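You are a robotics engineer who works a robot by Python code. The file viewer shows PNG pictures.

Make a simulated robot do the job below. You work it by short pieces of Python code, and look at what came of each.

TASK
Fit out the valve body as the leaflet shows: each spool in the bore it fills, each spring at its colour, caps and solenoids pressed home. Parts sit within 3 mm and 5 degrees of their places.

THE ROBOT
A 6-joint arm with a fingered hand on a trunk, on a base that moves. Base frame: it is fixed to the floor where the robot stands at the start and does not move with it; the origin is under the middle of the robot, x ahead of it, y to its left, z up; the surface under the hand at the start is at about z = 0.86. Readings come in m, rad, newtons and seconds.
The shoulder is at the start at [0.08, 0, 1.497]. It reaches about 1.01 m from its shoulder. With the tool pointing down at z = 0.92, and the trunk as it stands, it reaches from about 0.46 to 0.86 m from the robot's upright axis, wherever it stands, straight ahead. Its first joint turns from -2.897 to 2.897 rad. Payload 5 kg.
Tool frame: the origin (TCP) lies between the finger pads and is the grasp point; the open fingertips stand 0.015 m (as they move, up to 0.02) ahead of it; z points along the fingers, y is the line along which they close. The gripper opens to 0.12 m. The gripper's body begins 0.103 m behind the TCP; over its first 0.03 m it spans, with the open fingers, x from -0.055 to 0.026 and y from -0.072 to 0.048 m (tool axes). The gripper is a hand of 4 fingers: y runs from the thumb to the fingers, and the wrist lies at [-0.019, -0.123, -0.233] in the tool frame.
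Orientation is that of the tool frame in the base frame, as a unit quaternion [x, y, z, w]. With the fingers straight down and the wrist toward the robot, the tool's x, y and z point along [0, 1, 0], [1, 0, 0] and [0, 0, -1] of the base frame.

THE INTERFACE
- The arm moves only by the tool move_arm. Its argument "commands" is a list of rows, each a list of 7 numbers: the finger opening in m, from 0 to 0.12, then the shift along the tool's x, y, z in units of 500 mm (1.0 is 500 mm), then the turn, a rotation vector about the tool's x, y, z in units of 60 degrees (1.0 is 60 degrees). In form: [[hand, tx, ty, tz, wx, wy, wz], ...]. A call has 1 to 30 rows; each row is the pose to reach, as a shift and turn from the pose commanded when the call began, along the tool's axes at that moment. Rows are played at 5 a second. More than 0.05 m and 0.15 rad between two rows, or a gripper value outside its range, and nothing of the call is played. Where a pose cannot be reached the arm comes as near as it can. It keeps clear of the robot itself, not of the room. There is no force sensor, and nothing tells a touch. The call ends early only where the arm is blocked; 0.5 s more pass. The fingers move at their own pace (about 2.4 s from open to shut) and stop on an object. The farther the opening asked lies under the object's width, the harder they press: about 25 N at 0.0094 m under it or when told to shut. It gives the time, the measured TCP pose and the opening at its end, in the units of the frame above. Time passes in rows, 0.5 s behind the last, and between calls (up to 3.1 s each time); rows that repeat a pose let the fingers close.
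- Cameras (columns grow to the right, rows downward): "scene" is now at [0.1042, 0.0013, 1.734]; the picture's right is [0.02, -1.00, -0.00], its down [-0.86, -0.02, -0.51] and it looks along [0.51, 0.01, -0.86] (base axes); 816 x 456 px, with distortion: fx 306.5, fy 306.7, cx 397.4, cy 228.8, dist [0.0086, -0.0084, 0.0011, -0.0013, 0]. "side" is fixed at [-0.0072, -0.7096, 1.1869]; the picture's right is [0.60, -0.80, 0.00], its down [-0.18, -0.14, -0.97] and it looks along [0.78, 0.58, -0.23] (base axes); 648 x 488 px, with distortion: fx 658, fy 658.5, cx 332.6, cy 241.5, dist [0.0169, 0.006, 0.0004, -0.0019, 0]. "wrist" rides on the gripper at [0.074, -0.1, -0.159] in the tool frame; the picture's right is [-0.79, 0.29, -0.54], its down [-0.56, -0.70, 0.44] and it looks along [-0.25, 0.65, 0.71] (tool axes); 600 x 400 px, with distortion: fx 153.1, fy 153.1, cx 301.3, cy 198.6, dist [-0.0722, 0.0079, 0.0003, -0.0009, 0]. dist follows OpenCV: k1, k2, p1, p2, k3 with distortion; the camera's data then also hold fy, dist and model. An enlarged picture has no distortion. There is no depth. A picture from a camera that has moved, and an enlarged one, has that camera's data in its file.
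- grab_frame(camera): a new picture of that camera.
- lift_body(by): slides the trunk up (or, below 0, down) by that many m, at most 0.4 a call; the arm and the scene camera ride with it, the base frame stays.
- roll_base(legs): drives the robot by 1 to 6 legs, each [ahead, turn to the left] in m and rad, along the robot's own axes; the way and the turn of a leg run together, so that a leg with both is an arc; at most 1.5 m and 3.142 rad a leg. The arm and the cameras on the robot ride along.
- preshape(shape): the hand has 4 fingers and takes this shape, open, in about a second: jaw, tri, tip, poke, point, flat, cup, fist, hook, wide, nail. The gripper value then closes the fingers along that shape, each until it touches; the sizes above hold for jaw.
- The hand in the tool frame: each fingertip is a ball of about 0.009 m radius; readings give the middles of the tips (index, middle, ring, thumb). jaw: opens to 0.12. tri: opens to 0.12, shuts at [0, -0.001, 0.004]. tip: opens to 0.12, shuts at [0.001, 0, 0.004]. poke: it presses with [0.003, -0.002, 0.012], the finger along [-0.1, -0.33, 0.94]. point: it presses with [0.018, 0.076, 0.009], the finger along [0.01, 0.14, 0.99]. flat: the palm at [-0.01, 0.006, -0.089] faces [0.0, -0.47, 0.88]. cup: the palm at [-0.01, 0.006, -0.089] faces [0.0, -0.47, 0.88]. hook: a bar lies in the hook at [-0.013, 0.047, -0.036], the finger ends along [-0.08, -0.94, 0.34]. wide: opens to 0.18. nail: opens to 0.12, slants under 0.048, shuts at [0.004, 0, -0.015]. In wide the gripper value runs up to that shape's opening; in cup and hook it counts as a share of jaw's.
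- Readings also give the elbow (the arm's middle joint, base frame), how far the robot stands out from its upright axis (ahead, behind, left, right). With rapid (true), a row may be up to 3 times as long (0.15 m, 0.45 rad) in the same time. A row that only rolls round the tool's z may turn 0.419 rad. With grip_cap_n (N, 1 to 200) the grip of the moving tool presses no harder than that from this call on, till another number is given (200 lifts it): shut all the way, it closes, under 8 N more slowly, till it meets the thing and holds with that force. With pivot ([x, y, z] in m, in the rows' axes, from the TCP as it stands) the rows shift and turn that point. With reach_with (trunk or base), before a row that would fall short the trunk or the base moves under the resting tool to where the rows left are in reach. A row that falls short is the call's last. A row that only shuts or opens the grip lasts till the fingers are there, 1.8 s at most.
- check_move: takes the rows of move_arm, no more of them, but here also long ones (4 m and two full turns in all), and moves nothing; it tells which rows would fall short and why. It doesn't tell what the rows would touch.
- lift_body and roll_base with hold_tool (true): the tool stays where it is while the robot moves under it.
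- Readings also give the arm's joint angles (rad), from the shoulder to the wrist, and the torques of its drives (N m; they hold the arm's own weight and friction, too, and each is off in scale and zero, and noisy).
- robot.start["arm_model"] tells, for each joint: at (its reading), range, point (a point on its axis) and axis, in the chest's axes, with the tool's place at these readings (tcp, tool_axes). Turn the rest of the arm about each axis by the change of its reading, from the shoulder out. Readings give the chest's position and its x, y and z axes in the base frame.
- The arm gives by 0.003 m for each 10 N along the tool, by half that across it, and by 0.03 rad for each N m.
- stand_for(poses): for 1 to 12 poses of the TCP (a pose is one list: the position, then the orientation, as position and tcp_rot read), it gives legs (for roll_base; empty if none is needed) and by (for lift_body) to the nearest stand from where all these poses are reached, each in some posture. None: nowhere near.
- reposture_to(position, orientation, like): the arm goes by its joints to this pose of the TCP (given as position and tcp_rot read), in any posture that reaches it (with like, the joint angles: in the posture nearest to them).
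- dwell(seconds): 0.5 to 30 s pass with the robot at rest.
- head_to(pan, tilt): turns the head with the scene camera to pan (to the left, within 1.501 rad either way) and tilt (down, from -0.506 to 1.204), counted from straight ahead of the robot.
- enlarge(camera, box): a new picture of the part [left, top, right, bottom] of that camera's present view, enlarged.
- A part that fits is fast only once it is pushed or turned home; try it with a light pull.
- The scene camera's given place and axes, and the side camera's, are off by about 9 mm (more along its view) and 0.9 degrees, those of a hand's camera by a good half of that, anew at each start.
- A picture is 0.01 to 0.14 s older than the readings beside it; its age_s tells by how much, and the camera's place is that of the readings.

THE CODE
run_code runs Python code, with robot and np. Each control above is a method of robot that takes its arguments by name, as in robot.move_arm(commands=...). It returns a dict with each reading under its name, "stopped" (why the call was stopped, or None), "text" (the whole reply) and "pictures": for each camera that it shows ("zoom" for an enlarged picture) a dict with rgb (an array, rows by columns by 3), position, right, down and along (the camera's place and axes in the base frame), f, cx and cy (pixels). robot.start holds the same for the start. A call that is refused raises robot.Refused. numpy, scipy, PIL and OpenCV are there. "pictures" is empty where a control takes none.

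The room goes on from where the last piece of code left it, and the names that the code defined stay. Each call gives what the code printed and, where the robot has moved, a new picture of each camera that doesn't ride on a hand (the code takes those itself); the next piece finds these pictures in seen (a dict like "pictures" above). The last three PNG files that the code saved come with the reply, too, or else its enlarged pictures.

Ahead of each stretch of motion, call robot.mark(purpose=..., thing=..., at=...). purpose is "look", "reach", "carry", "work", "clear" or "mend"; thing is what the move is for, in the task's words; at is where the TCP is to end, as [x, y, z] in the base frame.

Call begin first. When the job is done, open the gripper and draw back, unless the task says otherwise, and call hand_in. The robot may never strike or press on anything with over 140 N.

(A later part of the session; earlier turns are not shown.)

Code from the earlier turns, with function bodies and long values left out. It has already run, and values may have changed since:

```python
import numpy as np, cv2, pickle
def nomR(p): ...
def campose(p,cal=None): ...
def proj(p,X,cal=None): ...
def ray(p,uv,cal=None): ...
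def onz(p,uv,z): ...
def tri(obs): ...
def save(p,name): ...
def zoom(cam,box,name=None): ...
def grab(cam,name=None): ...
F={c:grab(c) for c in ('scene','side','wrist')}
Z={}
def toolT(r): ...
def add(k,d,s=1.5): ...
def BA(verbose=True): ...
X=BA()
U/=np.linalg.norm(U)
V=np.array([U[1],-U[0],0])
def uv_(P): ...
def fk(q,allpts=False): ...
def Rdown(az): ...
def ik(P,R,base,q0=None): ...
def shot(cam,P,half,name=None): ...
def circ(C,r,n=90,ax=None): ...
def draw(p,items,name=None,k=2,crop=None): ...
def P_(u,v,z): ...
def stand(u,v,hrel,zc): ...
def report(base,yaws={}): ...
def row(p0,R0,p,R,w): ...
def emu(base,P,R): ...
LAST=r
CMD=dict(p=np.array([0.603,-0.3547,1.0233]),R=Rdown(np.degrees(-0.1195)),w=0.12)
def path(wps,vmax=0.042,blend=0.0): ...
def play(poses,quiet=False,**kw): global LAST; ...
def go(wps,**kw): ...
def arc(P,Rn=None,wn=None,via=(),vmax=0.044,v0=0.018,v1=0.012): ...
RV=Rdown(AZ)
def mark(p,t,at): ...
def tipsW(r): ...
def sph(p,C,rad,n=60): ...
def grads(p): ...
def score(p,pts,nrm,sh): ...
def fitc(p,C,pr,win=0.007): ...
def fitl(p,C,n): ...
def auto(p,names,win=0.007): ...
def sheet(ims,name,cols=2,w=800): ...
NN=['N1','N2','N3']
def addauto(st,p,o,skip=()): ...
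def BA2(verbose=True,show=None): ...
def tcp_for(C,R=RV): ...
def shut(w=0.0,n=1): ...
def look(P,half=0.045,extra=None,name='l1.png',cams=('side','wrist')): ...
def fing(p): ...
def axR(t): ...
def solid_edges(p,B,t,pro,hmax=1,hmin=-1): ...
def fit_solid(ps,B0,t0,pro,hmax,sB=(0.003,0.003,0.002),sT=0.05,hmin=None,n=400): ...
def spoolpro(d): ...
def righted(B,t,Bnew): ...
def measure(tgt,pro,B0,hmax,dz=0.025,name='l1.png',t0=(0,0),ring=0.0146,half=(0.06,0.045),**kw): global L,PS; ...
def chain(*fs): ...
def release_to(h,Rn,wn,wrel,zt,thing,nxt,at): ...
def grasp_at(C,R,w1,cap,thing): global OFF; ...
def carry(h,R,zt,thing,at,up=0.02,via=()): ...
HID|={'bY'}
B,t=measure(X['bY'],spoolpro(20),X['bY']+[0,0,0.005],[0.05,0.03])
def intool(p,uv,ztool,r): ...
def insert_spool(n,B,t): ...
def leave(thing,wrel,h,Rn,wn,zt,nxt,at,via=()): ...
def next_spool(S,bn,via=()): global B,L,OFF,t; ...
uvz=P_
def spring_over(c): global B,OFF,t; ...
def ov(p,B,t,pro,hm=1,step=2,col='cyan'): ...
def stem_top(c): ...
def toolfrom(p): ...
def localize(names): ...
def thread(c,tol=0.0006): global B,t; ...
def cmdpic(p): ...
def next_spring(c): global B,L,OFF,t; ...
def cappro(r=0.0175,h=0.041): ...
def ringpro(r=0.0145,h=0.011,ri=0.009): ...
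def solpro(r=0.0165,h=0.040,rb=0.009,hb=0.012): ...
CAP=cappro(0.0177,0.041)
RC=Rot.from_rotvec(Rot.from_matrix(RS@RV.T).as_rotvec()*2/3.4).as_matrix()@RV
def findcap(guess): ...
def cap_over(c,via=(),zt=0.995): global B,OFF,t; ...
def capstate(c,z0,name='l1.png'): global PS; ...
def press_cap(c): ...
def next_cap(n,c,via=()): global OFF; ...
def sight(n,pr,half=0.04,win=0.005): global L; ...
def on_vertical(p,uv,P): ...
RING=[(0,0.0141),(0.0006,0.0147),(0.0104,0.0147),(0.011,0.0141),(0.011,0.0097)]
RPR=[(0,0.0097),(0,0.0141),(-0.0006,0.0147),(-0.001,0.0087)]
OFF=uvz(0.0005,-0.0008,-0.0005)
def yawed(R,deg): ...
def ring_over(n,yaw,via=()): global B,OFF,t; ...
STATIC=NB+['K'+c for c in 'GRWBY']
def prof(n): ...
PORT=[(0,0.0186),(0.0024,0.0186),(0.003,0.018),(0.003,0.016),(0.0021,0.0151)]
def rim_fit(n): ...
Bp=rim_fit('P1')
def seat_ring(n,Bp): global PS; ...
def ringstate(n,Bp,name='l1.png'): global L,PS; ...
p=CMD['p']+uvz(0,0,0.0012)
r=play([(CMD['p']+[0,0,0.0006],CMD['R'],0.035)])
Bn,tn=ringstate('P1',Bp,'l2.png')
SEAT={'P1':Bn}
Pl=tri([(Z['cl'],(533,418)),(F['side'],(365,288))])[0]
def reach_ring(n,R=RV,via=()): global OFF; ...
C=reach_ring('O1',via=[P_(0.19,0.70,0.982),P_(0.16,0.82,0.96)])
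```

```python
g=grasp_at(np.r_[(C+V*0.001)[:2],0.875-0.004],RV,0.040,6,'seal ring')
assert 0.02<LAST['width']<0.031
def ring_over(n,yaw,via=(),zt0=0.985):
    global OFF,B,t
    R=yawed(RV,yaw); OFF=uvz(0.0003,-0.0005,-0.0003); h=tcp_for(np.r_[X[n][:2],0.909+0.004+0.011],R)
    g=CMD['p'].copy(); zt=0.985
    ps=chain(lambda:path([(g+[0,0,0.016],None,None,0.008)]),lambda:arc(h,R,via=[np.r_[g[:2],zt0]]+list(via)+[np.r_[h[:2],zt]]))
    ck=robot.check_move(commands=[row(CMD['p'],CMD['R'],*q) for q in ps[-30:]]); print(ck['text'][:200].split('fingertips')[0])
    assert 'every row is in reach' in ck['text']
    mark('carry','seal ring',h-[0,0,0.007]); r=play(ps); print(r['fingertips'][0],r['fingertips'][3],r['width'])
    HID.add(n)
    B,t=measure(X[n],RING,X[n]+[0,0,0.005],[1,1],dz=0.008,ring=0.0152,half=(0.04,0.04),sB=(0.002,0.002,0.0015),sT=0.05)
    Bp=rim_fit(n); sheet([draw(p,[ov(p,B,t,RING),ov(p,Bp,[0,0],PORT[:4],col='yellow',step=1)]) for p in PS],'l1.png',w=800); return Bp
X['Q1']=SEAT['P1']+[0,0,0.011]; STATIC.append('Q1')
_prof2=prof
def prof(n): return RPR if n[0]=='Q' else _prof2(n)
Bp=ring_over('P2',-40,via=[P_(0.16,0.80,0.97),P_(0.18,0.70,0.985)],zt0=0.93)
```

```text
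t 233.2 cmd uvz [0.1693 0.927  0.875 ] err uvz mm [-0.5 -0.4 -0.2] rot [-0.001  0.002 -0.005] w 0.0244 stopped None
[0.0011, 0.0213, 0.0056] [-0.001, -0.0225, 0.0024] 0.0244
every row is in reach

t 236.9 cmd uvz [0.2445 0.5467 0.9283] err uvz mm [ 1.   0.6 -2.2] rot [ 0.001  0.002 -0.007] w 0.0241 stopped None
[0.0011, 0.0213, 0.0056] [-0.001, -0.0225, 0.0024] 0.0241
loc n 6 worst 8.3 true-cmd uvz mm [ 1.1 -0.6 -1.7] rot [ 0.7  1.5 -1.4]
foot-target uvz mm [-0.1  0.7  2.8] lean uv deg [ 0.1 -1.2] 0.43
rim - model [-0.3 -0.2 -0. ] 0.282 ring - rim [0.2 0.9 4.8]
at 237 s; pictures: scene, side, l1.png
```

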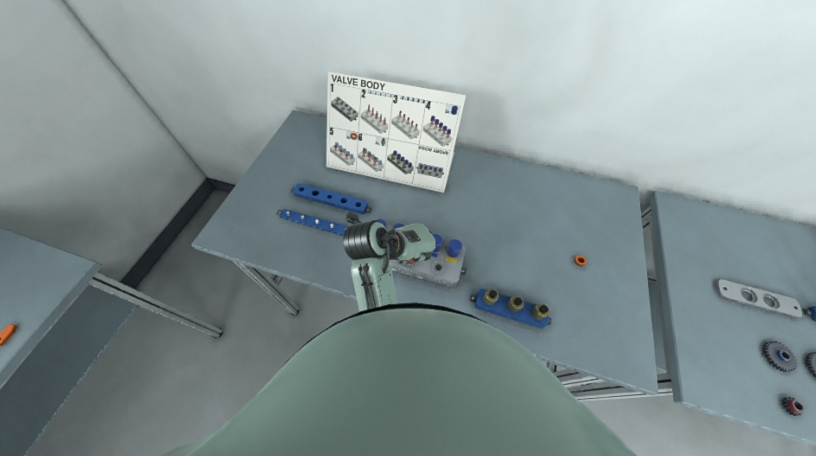

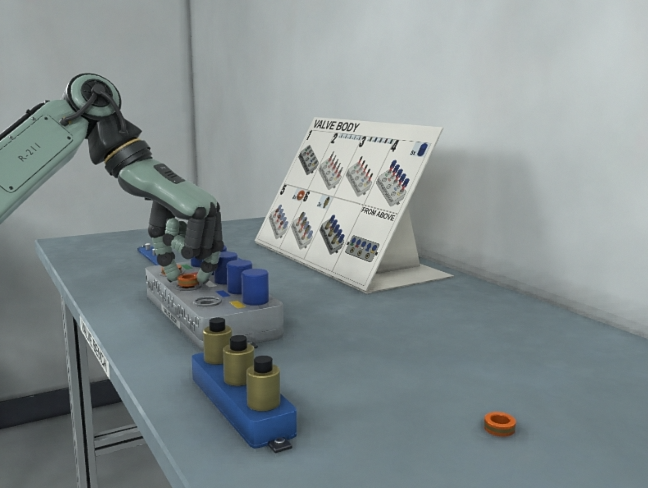

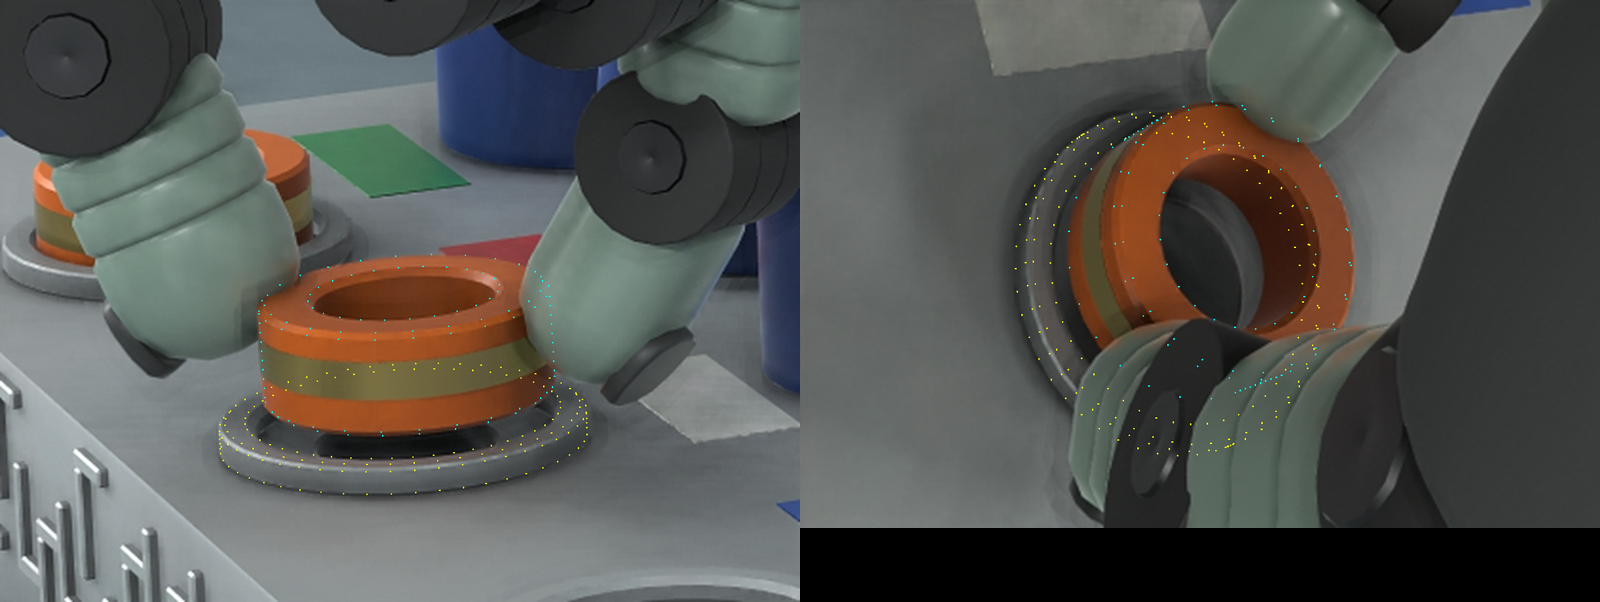

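```python
def seat_ring(n,Bp):
    Pn,Rn=righted(B,t*0,Bp+[0,0,min(0.004,B[2]-Bp[2]-0.0005)]); Pe=righted(B,t*0,Bp+[0,0,0.0006])[0]
    r=go([(Pn,Rn,None,0.004),(Pe,None,None,0.0018)]); print(r['fingertips'][0],r['fingertips'][3],r['width'])
    return ringstate(n,Bp)
Bn,tn=seat_ring('P2',Bp)
```

```text
t 237.7 cmd uvz [0.2444 0.5458 0.9241] err uvz mm [0.7 0.5 0.7] rot [ 0.001  0.002 -0.007] w 0.0241 stopped None
[0.0011, 0.0213, 0.0056] [-0.001, -0.0225, 0.0024] 0.0241
loc n 6 worst 8.2 true-cmd uvz mm [ 0.9 -0.  -0. ] rot [-1.   1.6 -4. ]
ring - seat [-0.2 -0.   2.4] lean [ 0.3 -0.9]
at 238 s; pictures: scene, side, l1.png
```

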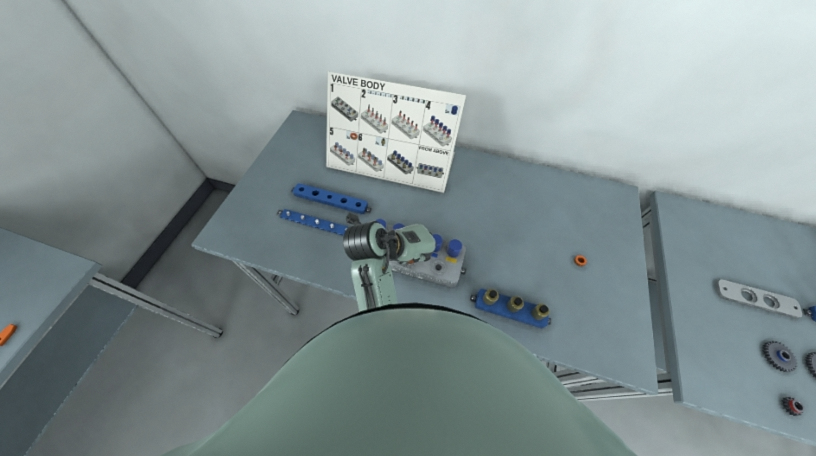

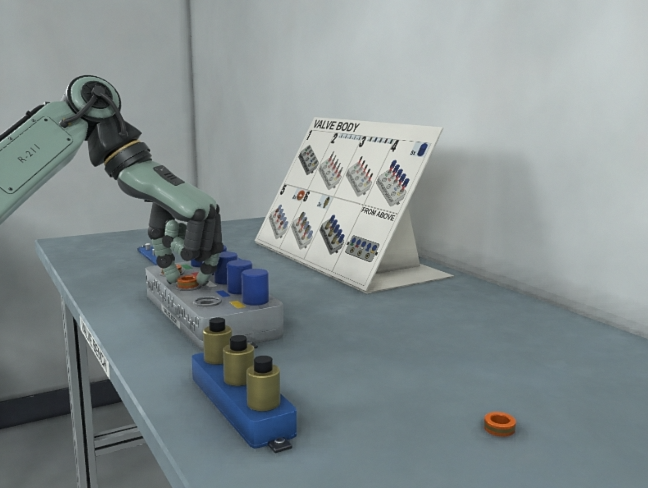

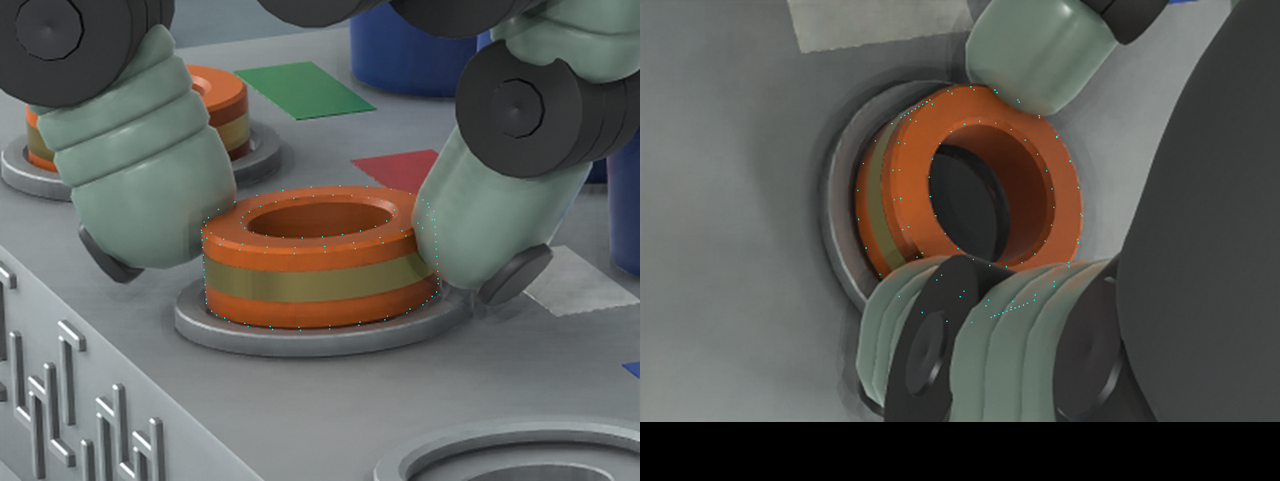

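```python
r=go([(CMD['p']+uvz(0.0001,0,-0.002),None,None,0.002)]); print(r['fingertips'][0],r['fingertips'][3])
Bn,tn=ringstate('P2',Bp)
if Bn[2]-Bp[2]<0.0016 and np.linalg.norm(tn)<0.06:
    mark('clear','seal ring',CMD['p']+[0,0,0.02]); r=play([(CMD['p']+[0,0,0.0003],CMD['R'],0.034)])
    Bn,tn=ringstate('P2',Bp)
```

```text
t 238.5 cmd uvz [0.2445 0.5458 0.9221] err uvz mm [-0.1 -1.   0.3] rot [ 0.001  0.002 -0.007] w 0.0241 stopped None
[0.0011, 0.0213, 0.0056] [-0.001, -0.0225, 0.0024]
loc n 6 worst 7.7 true-cmd uvz mm [ 0.4 -0.4 -0.9] rot [-1.5  3.1 -3.2]
ring - seat [-0.2 -0.3  0.2] lean [ 0.1 -1.1]
t 239.8 cmd uvz [0.2445 0.5458 0.9224] err uvz mm [-0.2 -1.2 -0.1] rot [ 0.     0.    -0.007] w 0.0335 stopped None
loc n 6 worst 7.5 true-cmd uvz mm [ 0.5 -0.4 -1.3] rot [-1.5  2.3 -3. ]
ring - seat [-0.4 -0.1 -0. ] lean [-0.4 -0.3]
at 240 s; pictures: scene, side, l1.png
```

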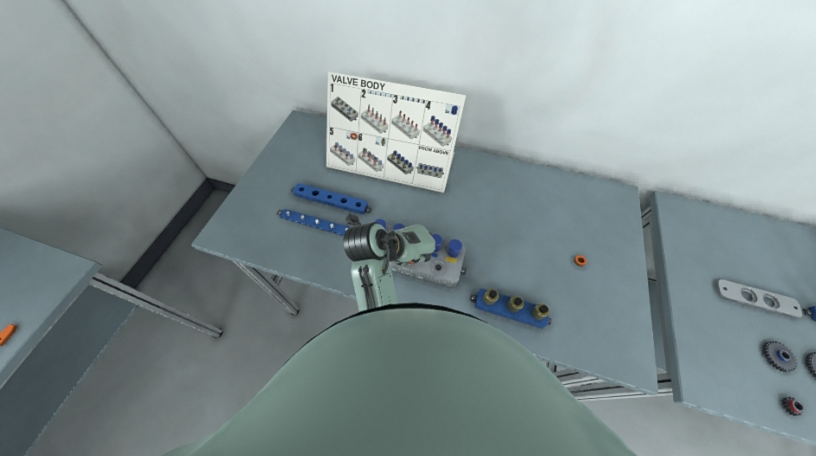

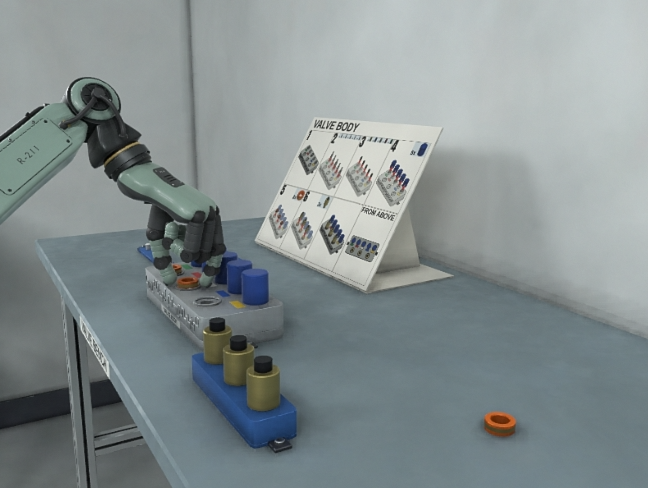

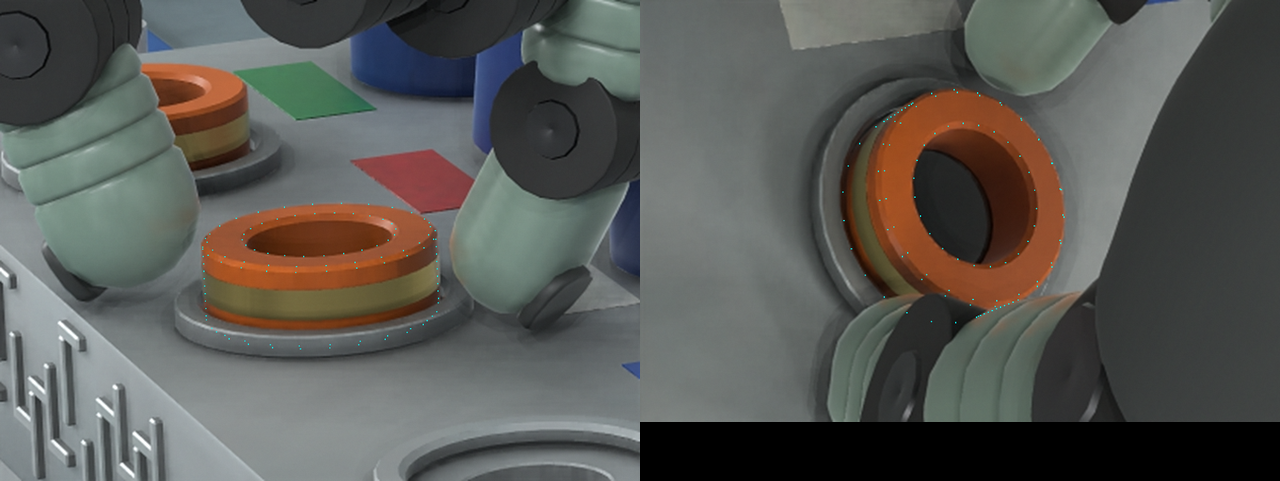

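```python
SEAT['P2']=Bn; X['Q2']=Bn+[0,0,0.011]; STATIC.append('Q2')
R3=yawed(RV,-45)
C=reach_ring('O3',R3,via=[P_(0.08,0.60,0.982)])
```

```text
t 243.5 cmd uvz [-0.219   0.7116  0.8923] err uvz mm [ 0.  -2.5 -0.6] rot [ 0.004  0.002 -0.001] w 0.0387 stopped None
O3 seen - model [-1.1  4.1  0. ] 0.255
at 244 s; pictures: scene, side, l1.png
```

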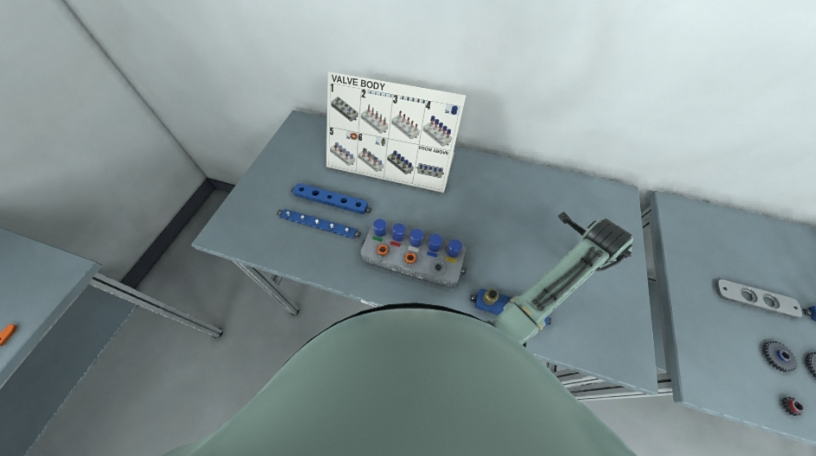

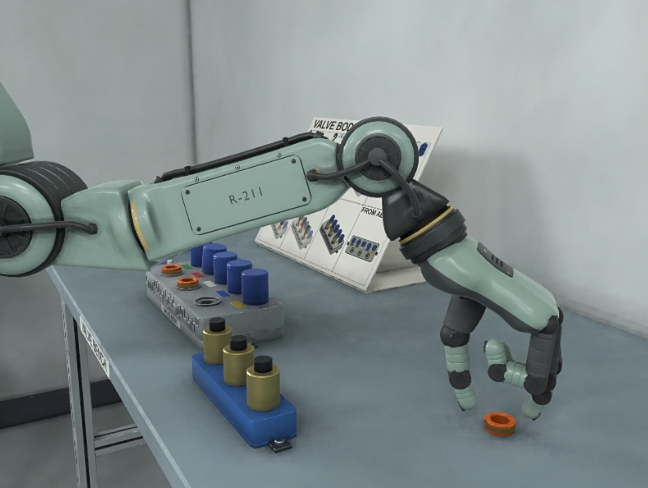

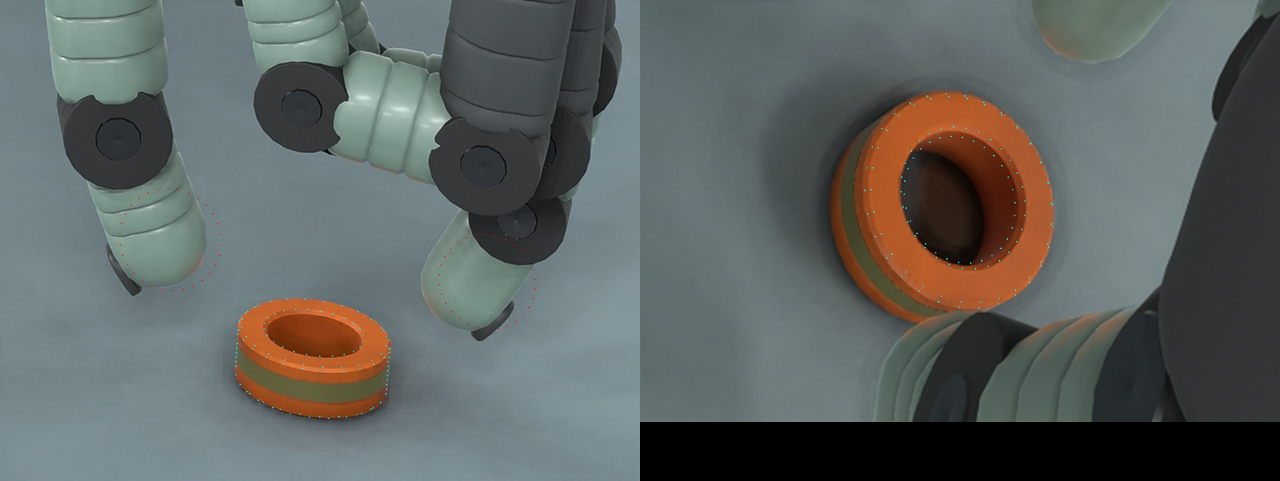

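```python
Cg=X['O3']+(C-X['O3'])/0.65*0.85
g=grasp_at(np.r_[Cg[:2],0.8758-0.004],R3,0.040,6,'seal ring')
assert 0.02<LAST['width']<0.031
Bp=ring_over('P3',-48,via=[P_(0.05,0.60,0.985)],zt0=0.95)
```

```text
t 245.1 cmd uvz [-0.2197  0.7136  0.8758] err uvz mm [-1.6 -2.1  0.3] rot [ 0.002 -0.001 -0.001] w 0.0266 stopped None
[0.0014, 0.0237, 0.0045] [0.0006, -0.0226, 0.0041] 0.0266
every row is in reach

t 248.8 cmd uvz [0.1644 0.5468 0.9283] err uvz mm [ 0.7 -0.4  0.8] rot [ 0.002 -0.001  0.   ] w 0.0244 stopped None
[0.0008, 0.021, 0.0044] [0.0008, -0.0215, 0.0035] 0.0244
loc n 10 worst 8.2 true-cmd uvz mm [ 1.5 -0.7  1. ] rot [ 2.   0.2 -0.1]
foot-target uvz mm [0.9 2.2 5.6] lean uv deg [ 2.7 -3.4] 0.412
rim - model [ 0.1 -0.  -0.1] 0.277 ring - rim [0.8 2.2 7.7]
at 249 s; pictures: scene, side, l1.png
```

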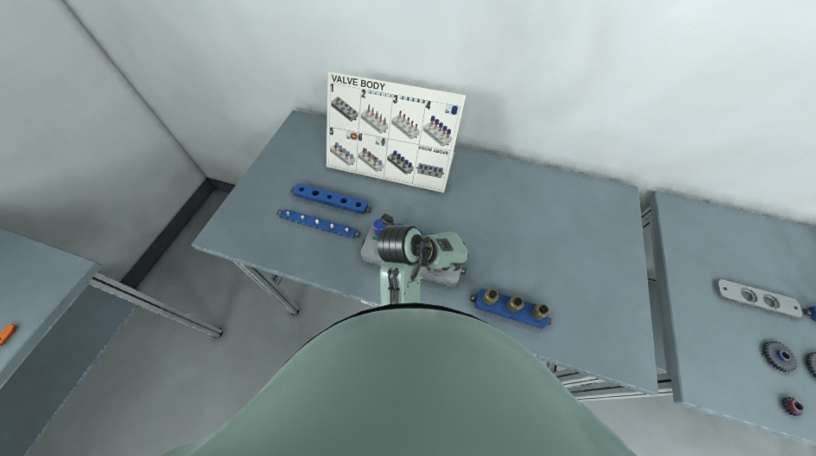

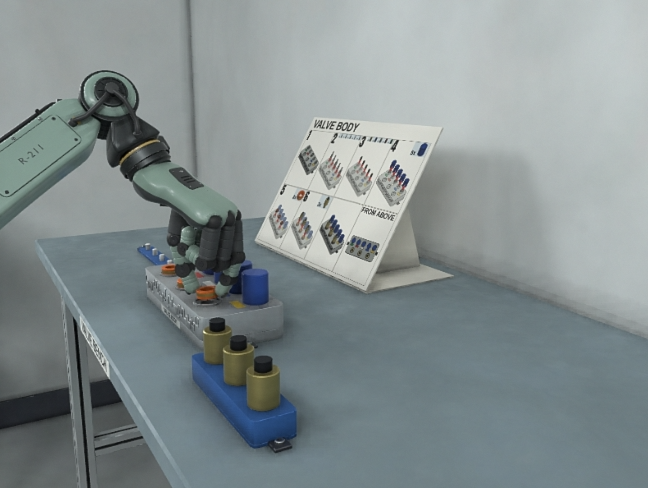

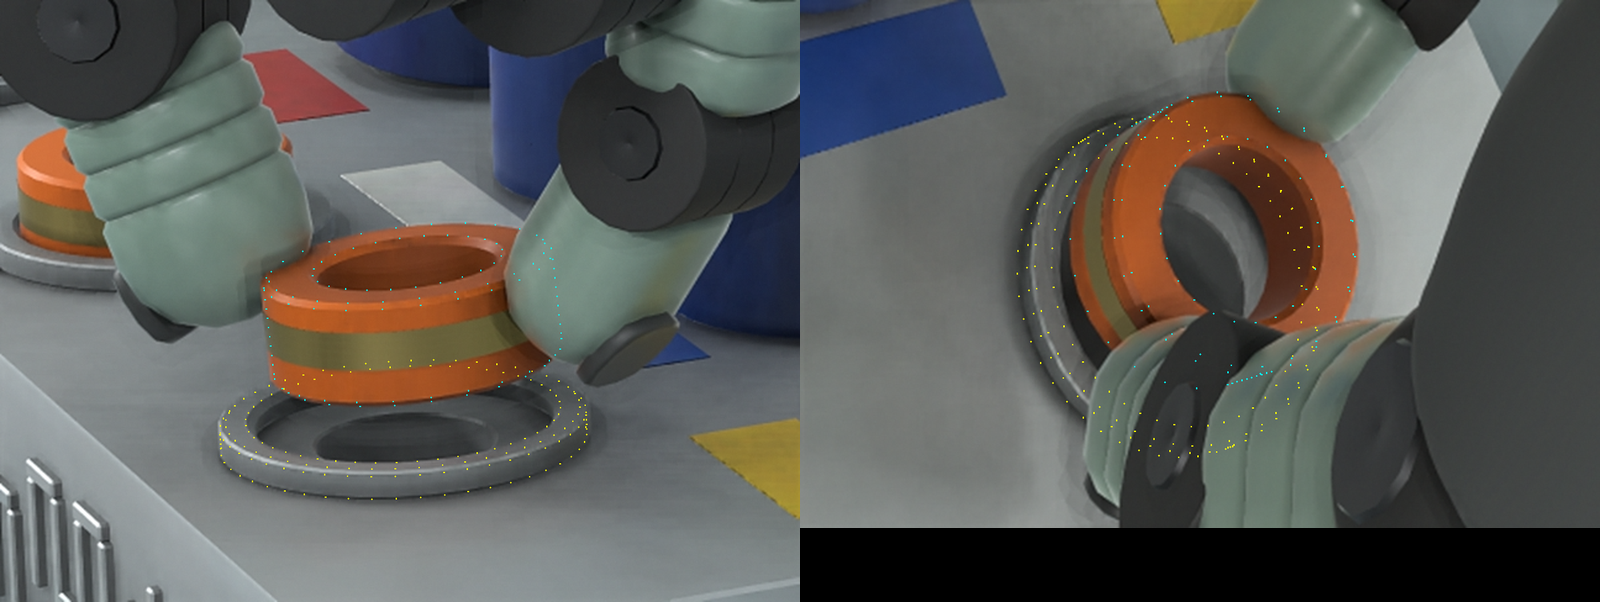

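```python
Pn,Rn=righted(B,t*0.7,Bp+[0,0,0.0042])
ck=robot.check_move(commands=[row(CMD['p'],CMD['R'],Pn,Rn,0),row(CMD['p'],CMD['R'],Pn-[0,0,0.005],Rn,0)]); print(ck['text'][:120]); assert 'every row is in reach' in ck['text']
go([(Pn,Rn,None,0.004)])
B,t=measure(X['P3'],RING,Bp+[0,0,0.0042],[1,1],dz=0.008,ring=0.0152,half=(0.04,0.04),sB=(0.001,0.001,0.001),sT=0.03)
print(uv_(B-Bp)*1000)
if np.linalg.norm((B-Bp)[:2])<0.0012:
    Pe=righted(B,t*0,Bp+[0,0,0.0005])[0]
    r=go([(np.r_[Pe[:2],CMD['p'][2]-0.0007],None,None,0.004),(Pe,None,None,0.0018)]); print(r['fingertips'][0],r['fingertips'][3])
    Bn,tn=ringstate('P3',Bp)
```

```text
every row is in reach
fingertips at the last pose, as now bent (base frame): [[0.572, -0.083, 0.913], [0.556, -0.069, 0.
t 249.6 cmd uvz [0.163  0.5452 0.9247] err uvz mm [ 1.8 -0.1  0.4] rot [-0.001  0.     0.   ] w 0.0239 stopped None
loc n 10 worst 8.6 true-cmd uvz mm [ 1.4 -0.7  0.5] rot [-2.5 -1.1 -0.7]
foot-target uvz mm [-0.1  0.4  1.1] lean uv deg [ 1.1 -1.5] 0.398
[-0.2088  0.3919  3.2534]
t 250.4 cmd uvz [0.1633 0.5448 0.922 ] err uvz mm [0.5 0.6 0.7] rot [-0.002 -0.001 -0.002] w 0.0242 stopped None
[0.0008, 0.021, 0.0044] [0.0008, -0.0215, 0.0035]
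loc n 10 worst 7.8 true-cmd uvz mm [ 1.4 -0.3  0.5] rot [-4.5 -1.3 -1. ]
ring - seat [-0.2  0.2  0.9] lean [ 1.2 -1.7]
at 250 s; pictures: scene, side, l1.png
```

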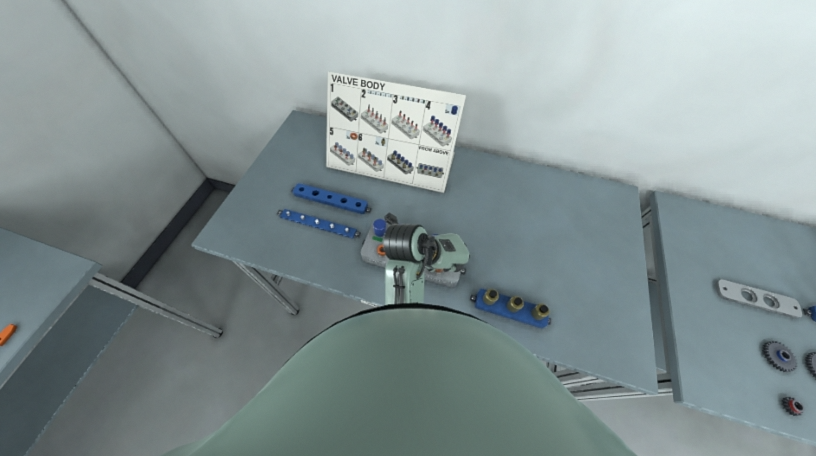

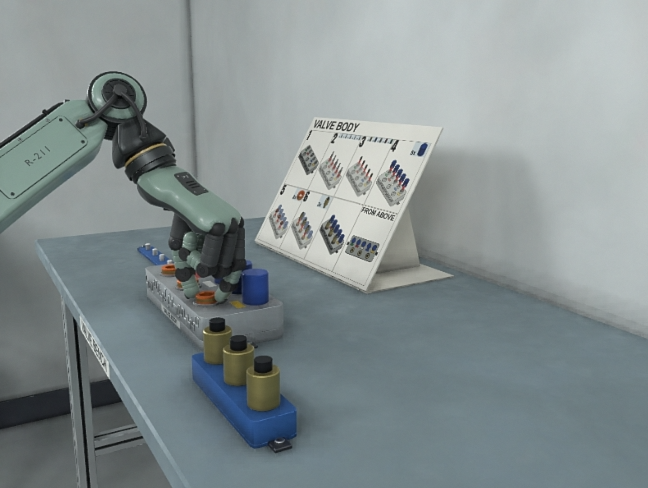

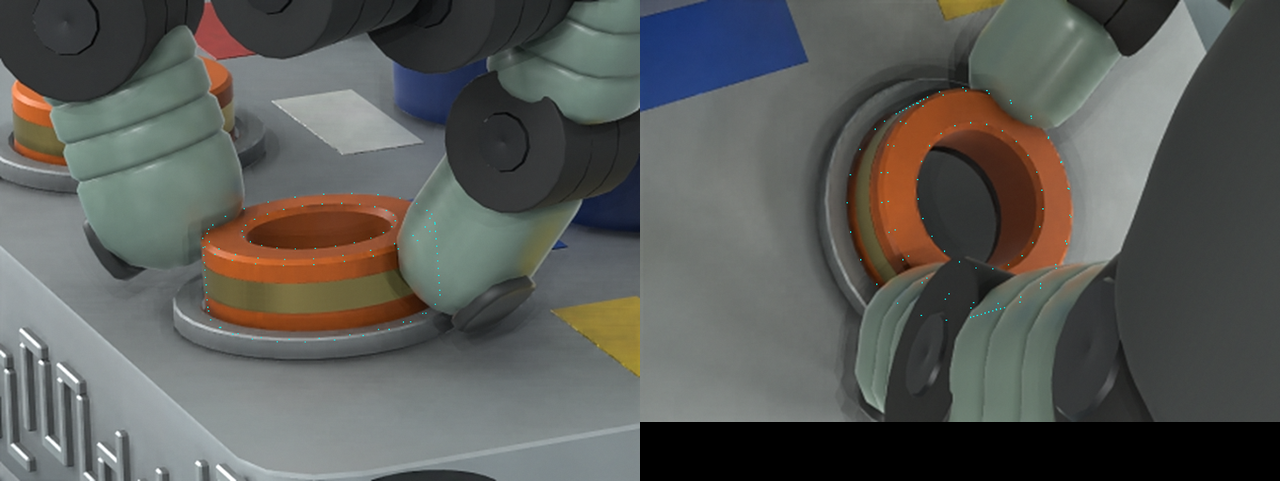

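```python
mark('clear','seal ring',CMD['p']+[0,0,0.02]); r=play([(CMD['p']+[0,0,0.0003],CMD['R'],0.035)])
Bn,tn=ringstate('P3',Bp,'l2.png'); SEAT['P3']=Bn; X['Q3']=Bn+[0,0,0.011]; STATIC.append('Q3')
assert np.linalg.norm(tn)<0.04 and Bn[2]-Bp[2]<0.0008
PIN=np.array([0.0012,-0.0008,0.004]); OFF=uvz(0.0005,-0.001,0)
NPR=[(0,0.008),(-0.001,0.009),(-0.010,0.015),(-0.011,0.016)]
_prof3=prof
def prof(n): return NPR if n[0]=='N' else _prof3(n)
STATIC+=NN
h=tcp_for(X['N1']+[0,0,0.006],RC); mark('reach','solenoid',h-[0,0,0.027]); p=CMD['p'].copy()
ps=chain(lambda:path([(p+[0,0,0.018],None,None,0.009)]),lambda:arc(h,RC,0.048,via=[np.r_[p[:2],0.975],np.r_[h[:2],0.975]]))
ck=robot.check_move(commands=[row(CMD['p'],CMD['R'],*q) for q in ps[-30:]]); print(ck['text'][:100]); assert 'every row is in reach' in ck['text']
play(ps)
L=localize(STATIC); print({o[0]:round(float(e),1) for o,e in zip(L['obs'],L['e'])})
C,im=sight('N1',NPR,half=0.05); 
a0=shot('side',X['Q2'],0.085); sheet([draw(a0,[]),im],'l1.png',w=700)
```

```text
t 251.7 cmd uvz [0.1633 0.5448 0.9223] err uvz mm [ 0.5 -1.5  0.7] rot [-0.004 -0.003 -0.002] w 0.0344 stopped None
loc n 10 worst 7.8 true-cmd uvz mm [ 1.2 -1.3  0.4] rot [-4.6 -2.9 -0.4]
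ring - seat [-0.4 -0.5  0.2] lean [-0.5 -0.3]
every row is in reach
fingertips at the last pose, as now bent (base frame): [[0.499, -0.195, 0.941]
t 254.5 cmd uvz [0.0166 0.5086 0.9448] err uvz mm [ 0.4 -0.9  0.3] rot [-0.001  0.003 -0.002] w 0.0465 stopped None
loc n 13 worst 6.8 true-cmd uvz mm [ 1.3 -0.7 -0.5] rot [-0.6  2.9 -2.2]
{'lG': 0.5, 'lR': 0.7, 'lW': 0.6, 'lB': 0.2, 'lY': 1.4, 'KG': 0.2, 'KR': 6.8, 'KW': 0.1, 'KB': 0.4, 'KY': 0.8, 'Q1': 0.9, 'Q2': 0.4, 'Q3': 1.9}
N1 seen - model [-1.3  1.1  0. ] 0.235
at 254 s; pictures: scene, side, l2.png, l1.png
```

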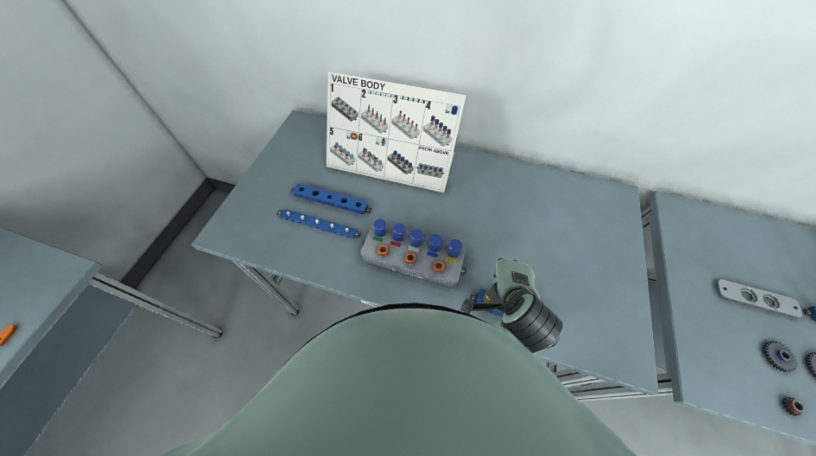

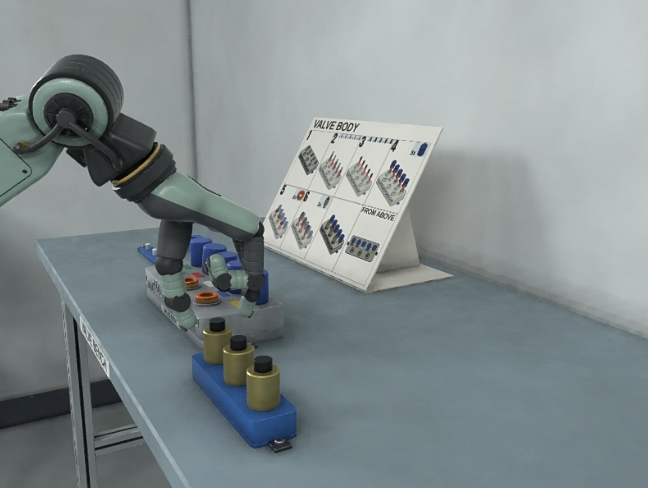

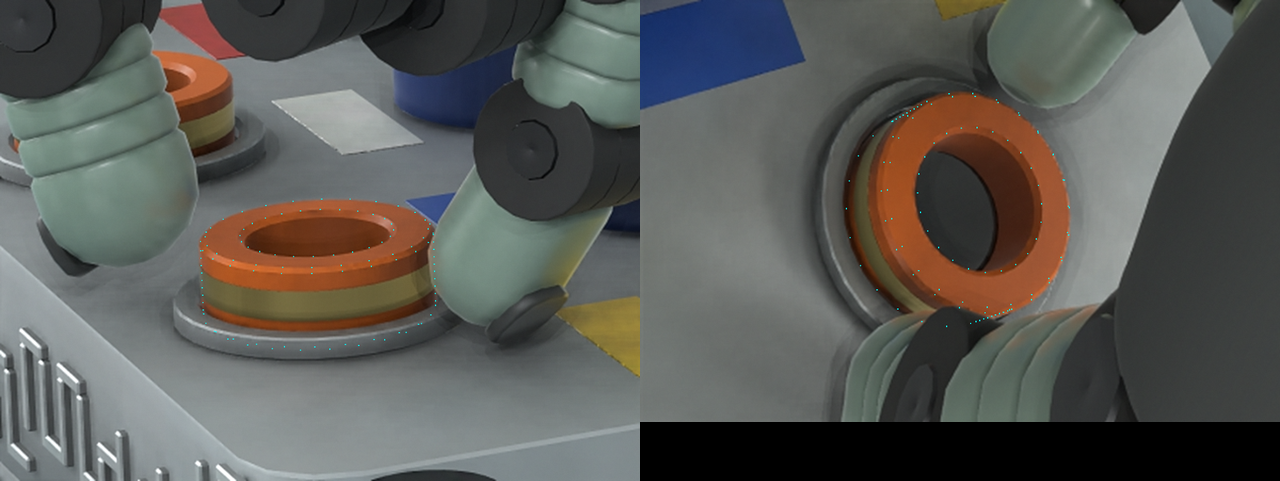

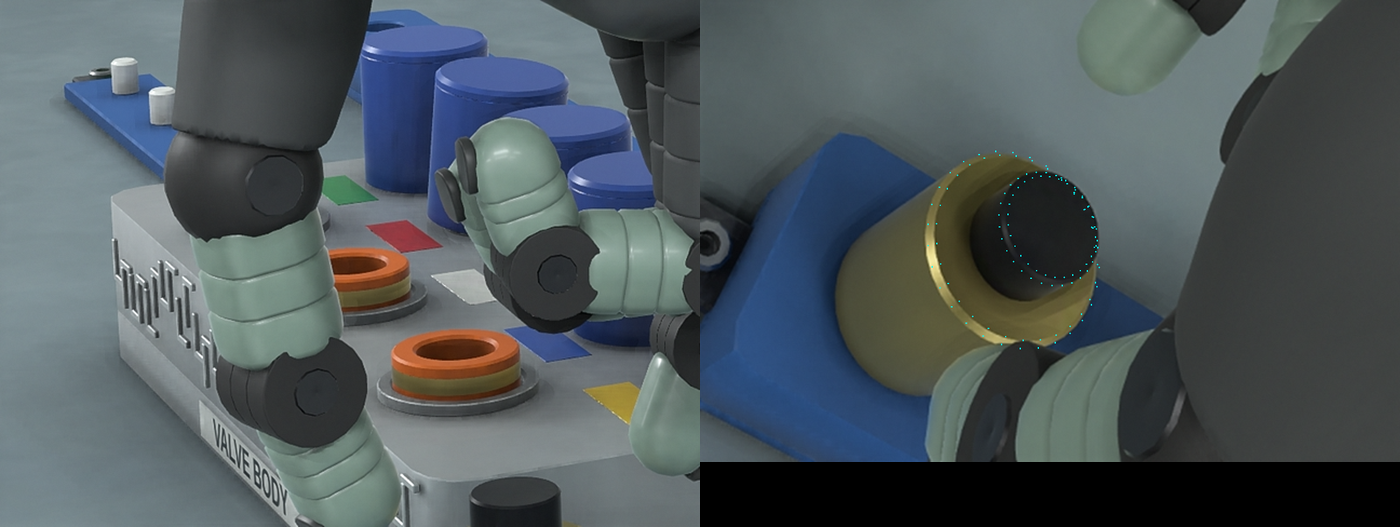

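```python
c0=shot('scene',X['bW']-V*0.025+[0,0,0.01],0.16)
o,it=auto(c0,['K'+c for c in 'GRWBY']+['Q1','Q2','Q3','lG','lR','lW','lB','lY'],0.004)
for n in o: print(n,np.round(uv_(onz(c0,o[n][0],X[n][2])-X[n])*1000,1))
draw(c0,it,'l1.png',k=2)
```

```text
KG [0.1 0.3 0. ]
KR [-2.3  2.9  0. ]
KW [-0.1  0.3  0. ]
KB [-0.1  0.2  0. ]
KY [-0.1  0.2 -0. ]
Q1 [ 0.7  0.4 -0. ]
Q2 [ 0.2 -0.3  0. ]
Q3 [ 0.4 -0.3  0. ]
lG [-0.  0.  0.]
lR [-0.1  0.1  0. ]
lW [0.1 0.1 0. ]
lB [ 0.  -0.1  0. ]
lY [-0.5 -0.   0. ]
at 254 s; pictures: l1.png
```

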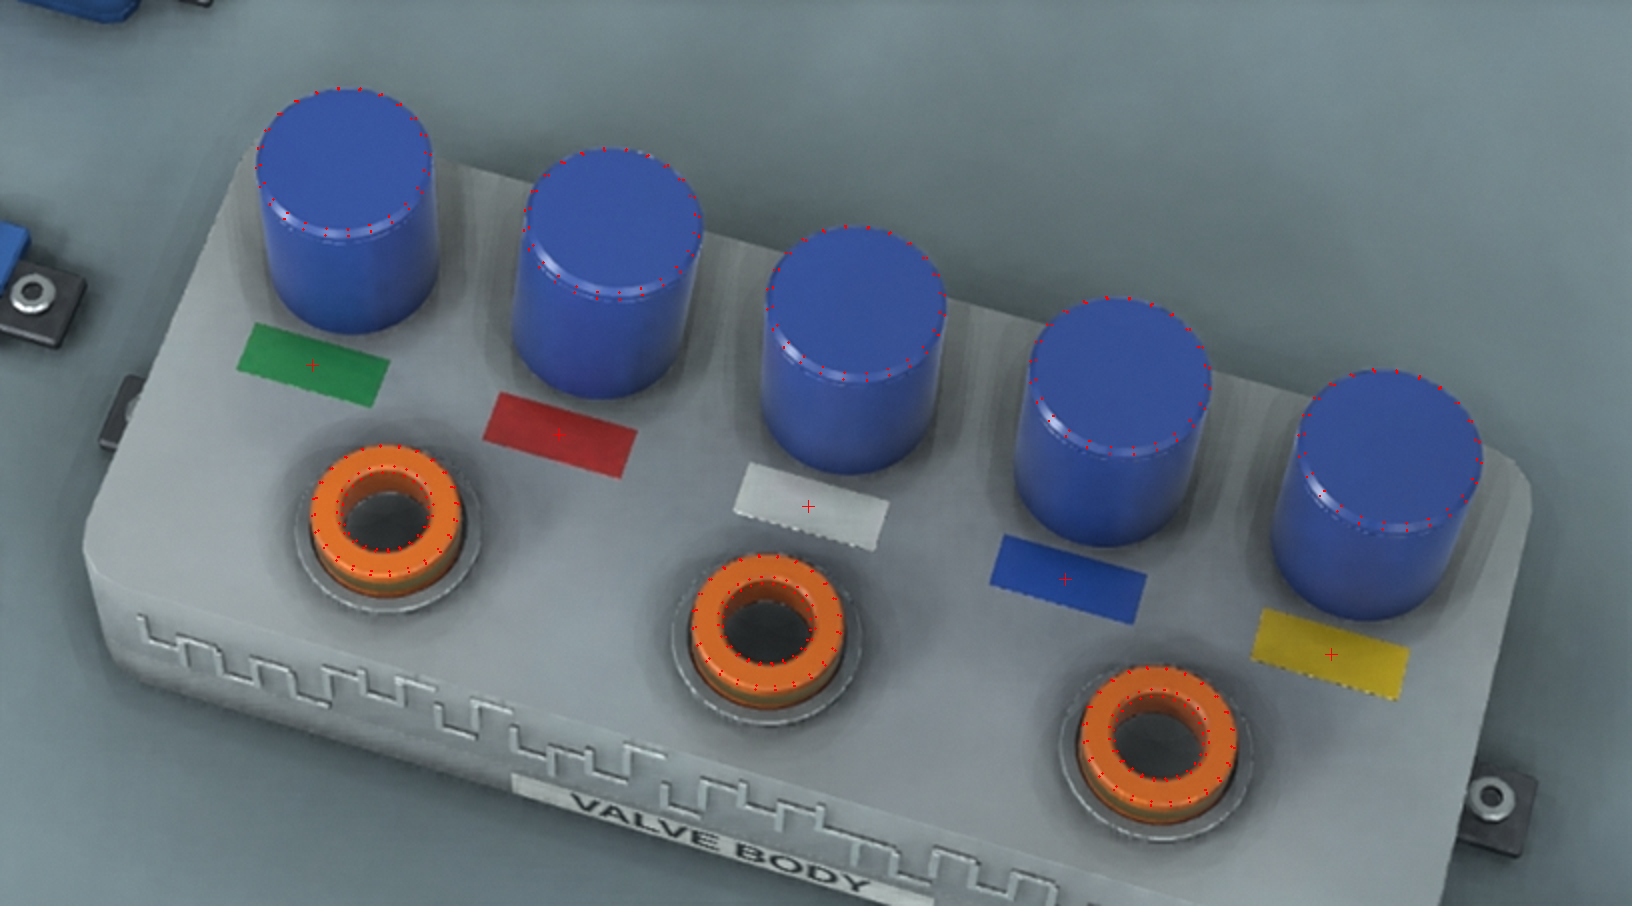

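```python
tg=np.r_[X['bR'][:2],0.9063]
PSm=[shot('scene',tg+[0,0,0.02],0.05),shot('side',tg+[0,0,0.025],0.05)]
Lw=localize([n for n in STATIC if n!='KR']); PSm.append(Lw['corr'](shot('wrist',tg+[0,0,0.025],0.05)))
Bm,tm,s=fit_solid(PSm,tg+[0,0,0.001],np.array((U*-0.05+V*0.06)[:2]),CAP,[1,1,1],hmin=[-1,0.03,0.02],sB=(0.001,0.001,0.001),sT=0.03)
print(uv_(Bm-tg)*1000,np.degrees(uv_(np.r_[tm,0])),s)
sheet([draw(p,[ov(p,Bm,tm,CAP)]) for p in PSm],'l1.png',cols=3,w=600)
```

```text
loc n 12 worst 1.8 true-cmd uvz mm [ 1.4 -0.7 -0.5] rot [-0.5  2.9 -2.3]
[ 0.0452 -0.5345  1.644 ] [-4.4674  4.2746  0.    ] 0.8345348894077355
at 254 s; pictures: l1.png
```

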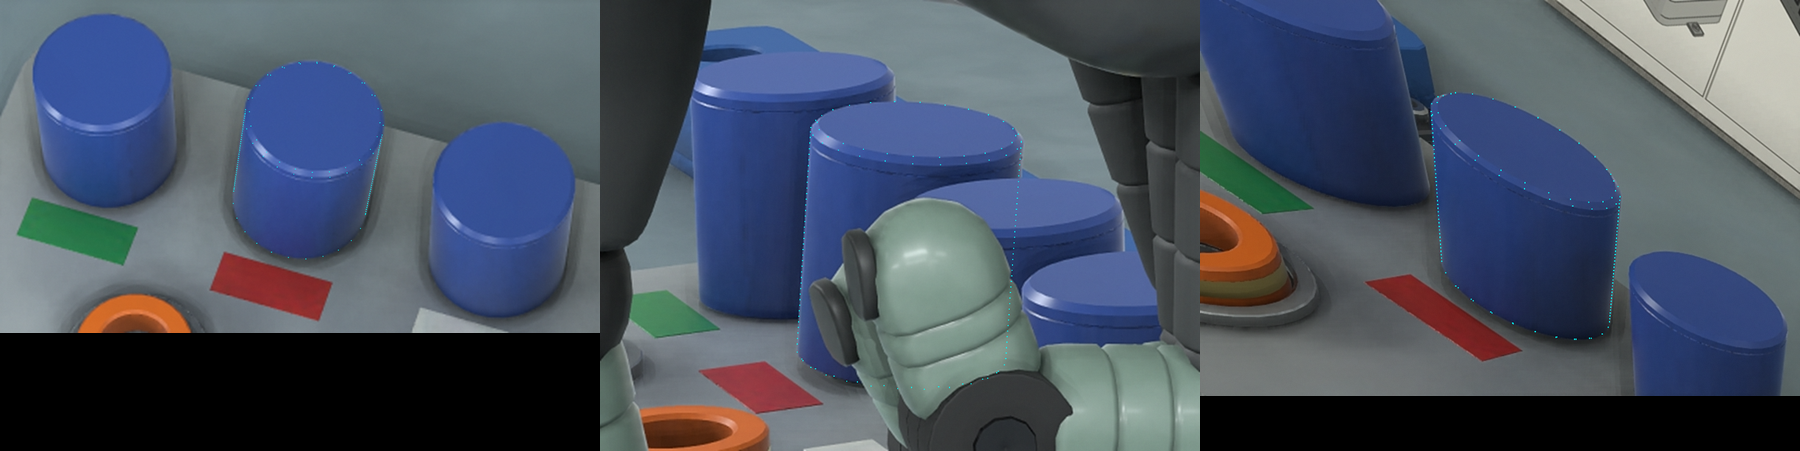

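```python
Q=axR(tm); Rm_=Q@RC; ax=Q@[0,0,1.]
PIN=np.array([0.0012,-0.0005,0.004]); OFF=uvz(0.0003,-0.0005,-0.0003)
h=tcp_for(Bm+ax*(0.041+0.014),Rm_); mark('mend','cap',h-ax*0.026); p=CMD['p'].copy()
ps=arc(h,Rm_,0.05,via=[np.r_[p[:2],0.985],np.r_[h[:2],0.985]])
ck=robot.check_move(commands=[row(CMD['p'],CMD['R'],*q) for q in ps[-30:]]); assert 'every row is in reach' in ck['text']
play(ps)
HID.add('KR'); L=localize(STATIC); OFF=L['true']-CMD['p']
g=tcp_for(Bm+ax*0.029,Rm_)
r=play(path([((g+CMD['p'])/2,None,None,0.015),(g,None,0.047,0.008)])+[(g,Rm_,0.0)],grip_cap_n=25); print(r['fingertips'][0],r['fingertips'][3],r['width'])
B,t=measure(X['bR'],CAP,Bm,[1,1],dz=0.012,half=(0.05,0.05),t0=tm,sB=(0.001,0.001,0.001),sT=0.03)
```

```text
t 257.0 cmd uvz [0.2939 0.6083 0.9668] err uvz mm [-0.6 -1.4  0.5] rot [ 0.002 -0.    -0.005] w 0.0481 stopped None
loc n 10 worst 1.4 true-cmd uvz mm [ 0.3 -0.7 -0.9] rot [ 3.2 -2.8 -4.4]
t 259.5 cmd uvz [0.2959 0.6066 0.9416] err uvz mm [-0.2 -1.6 -0.5] rot [ 0.002 -0.    -0.005] w 0.0289 stopped None
[0.0007, 0.0238, 0.0048] [-0.0004, -0.0241, 0.003] 0.0289
loc n 9 worst 2.6 true-cmd uvz mm [ 0.7 -0.9 -1.2] rot [ 3.2  0.3 -5.4]
foot-target uvz mm [ 0.7 -0.3 -9.5] lean uv deg [-3.7  4.8] 0.412
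at 259 s; pictures: scene, side, l1.png
```

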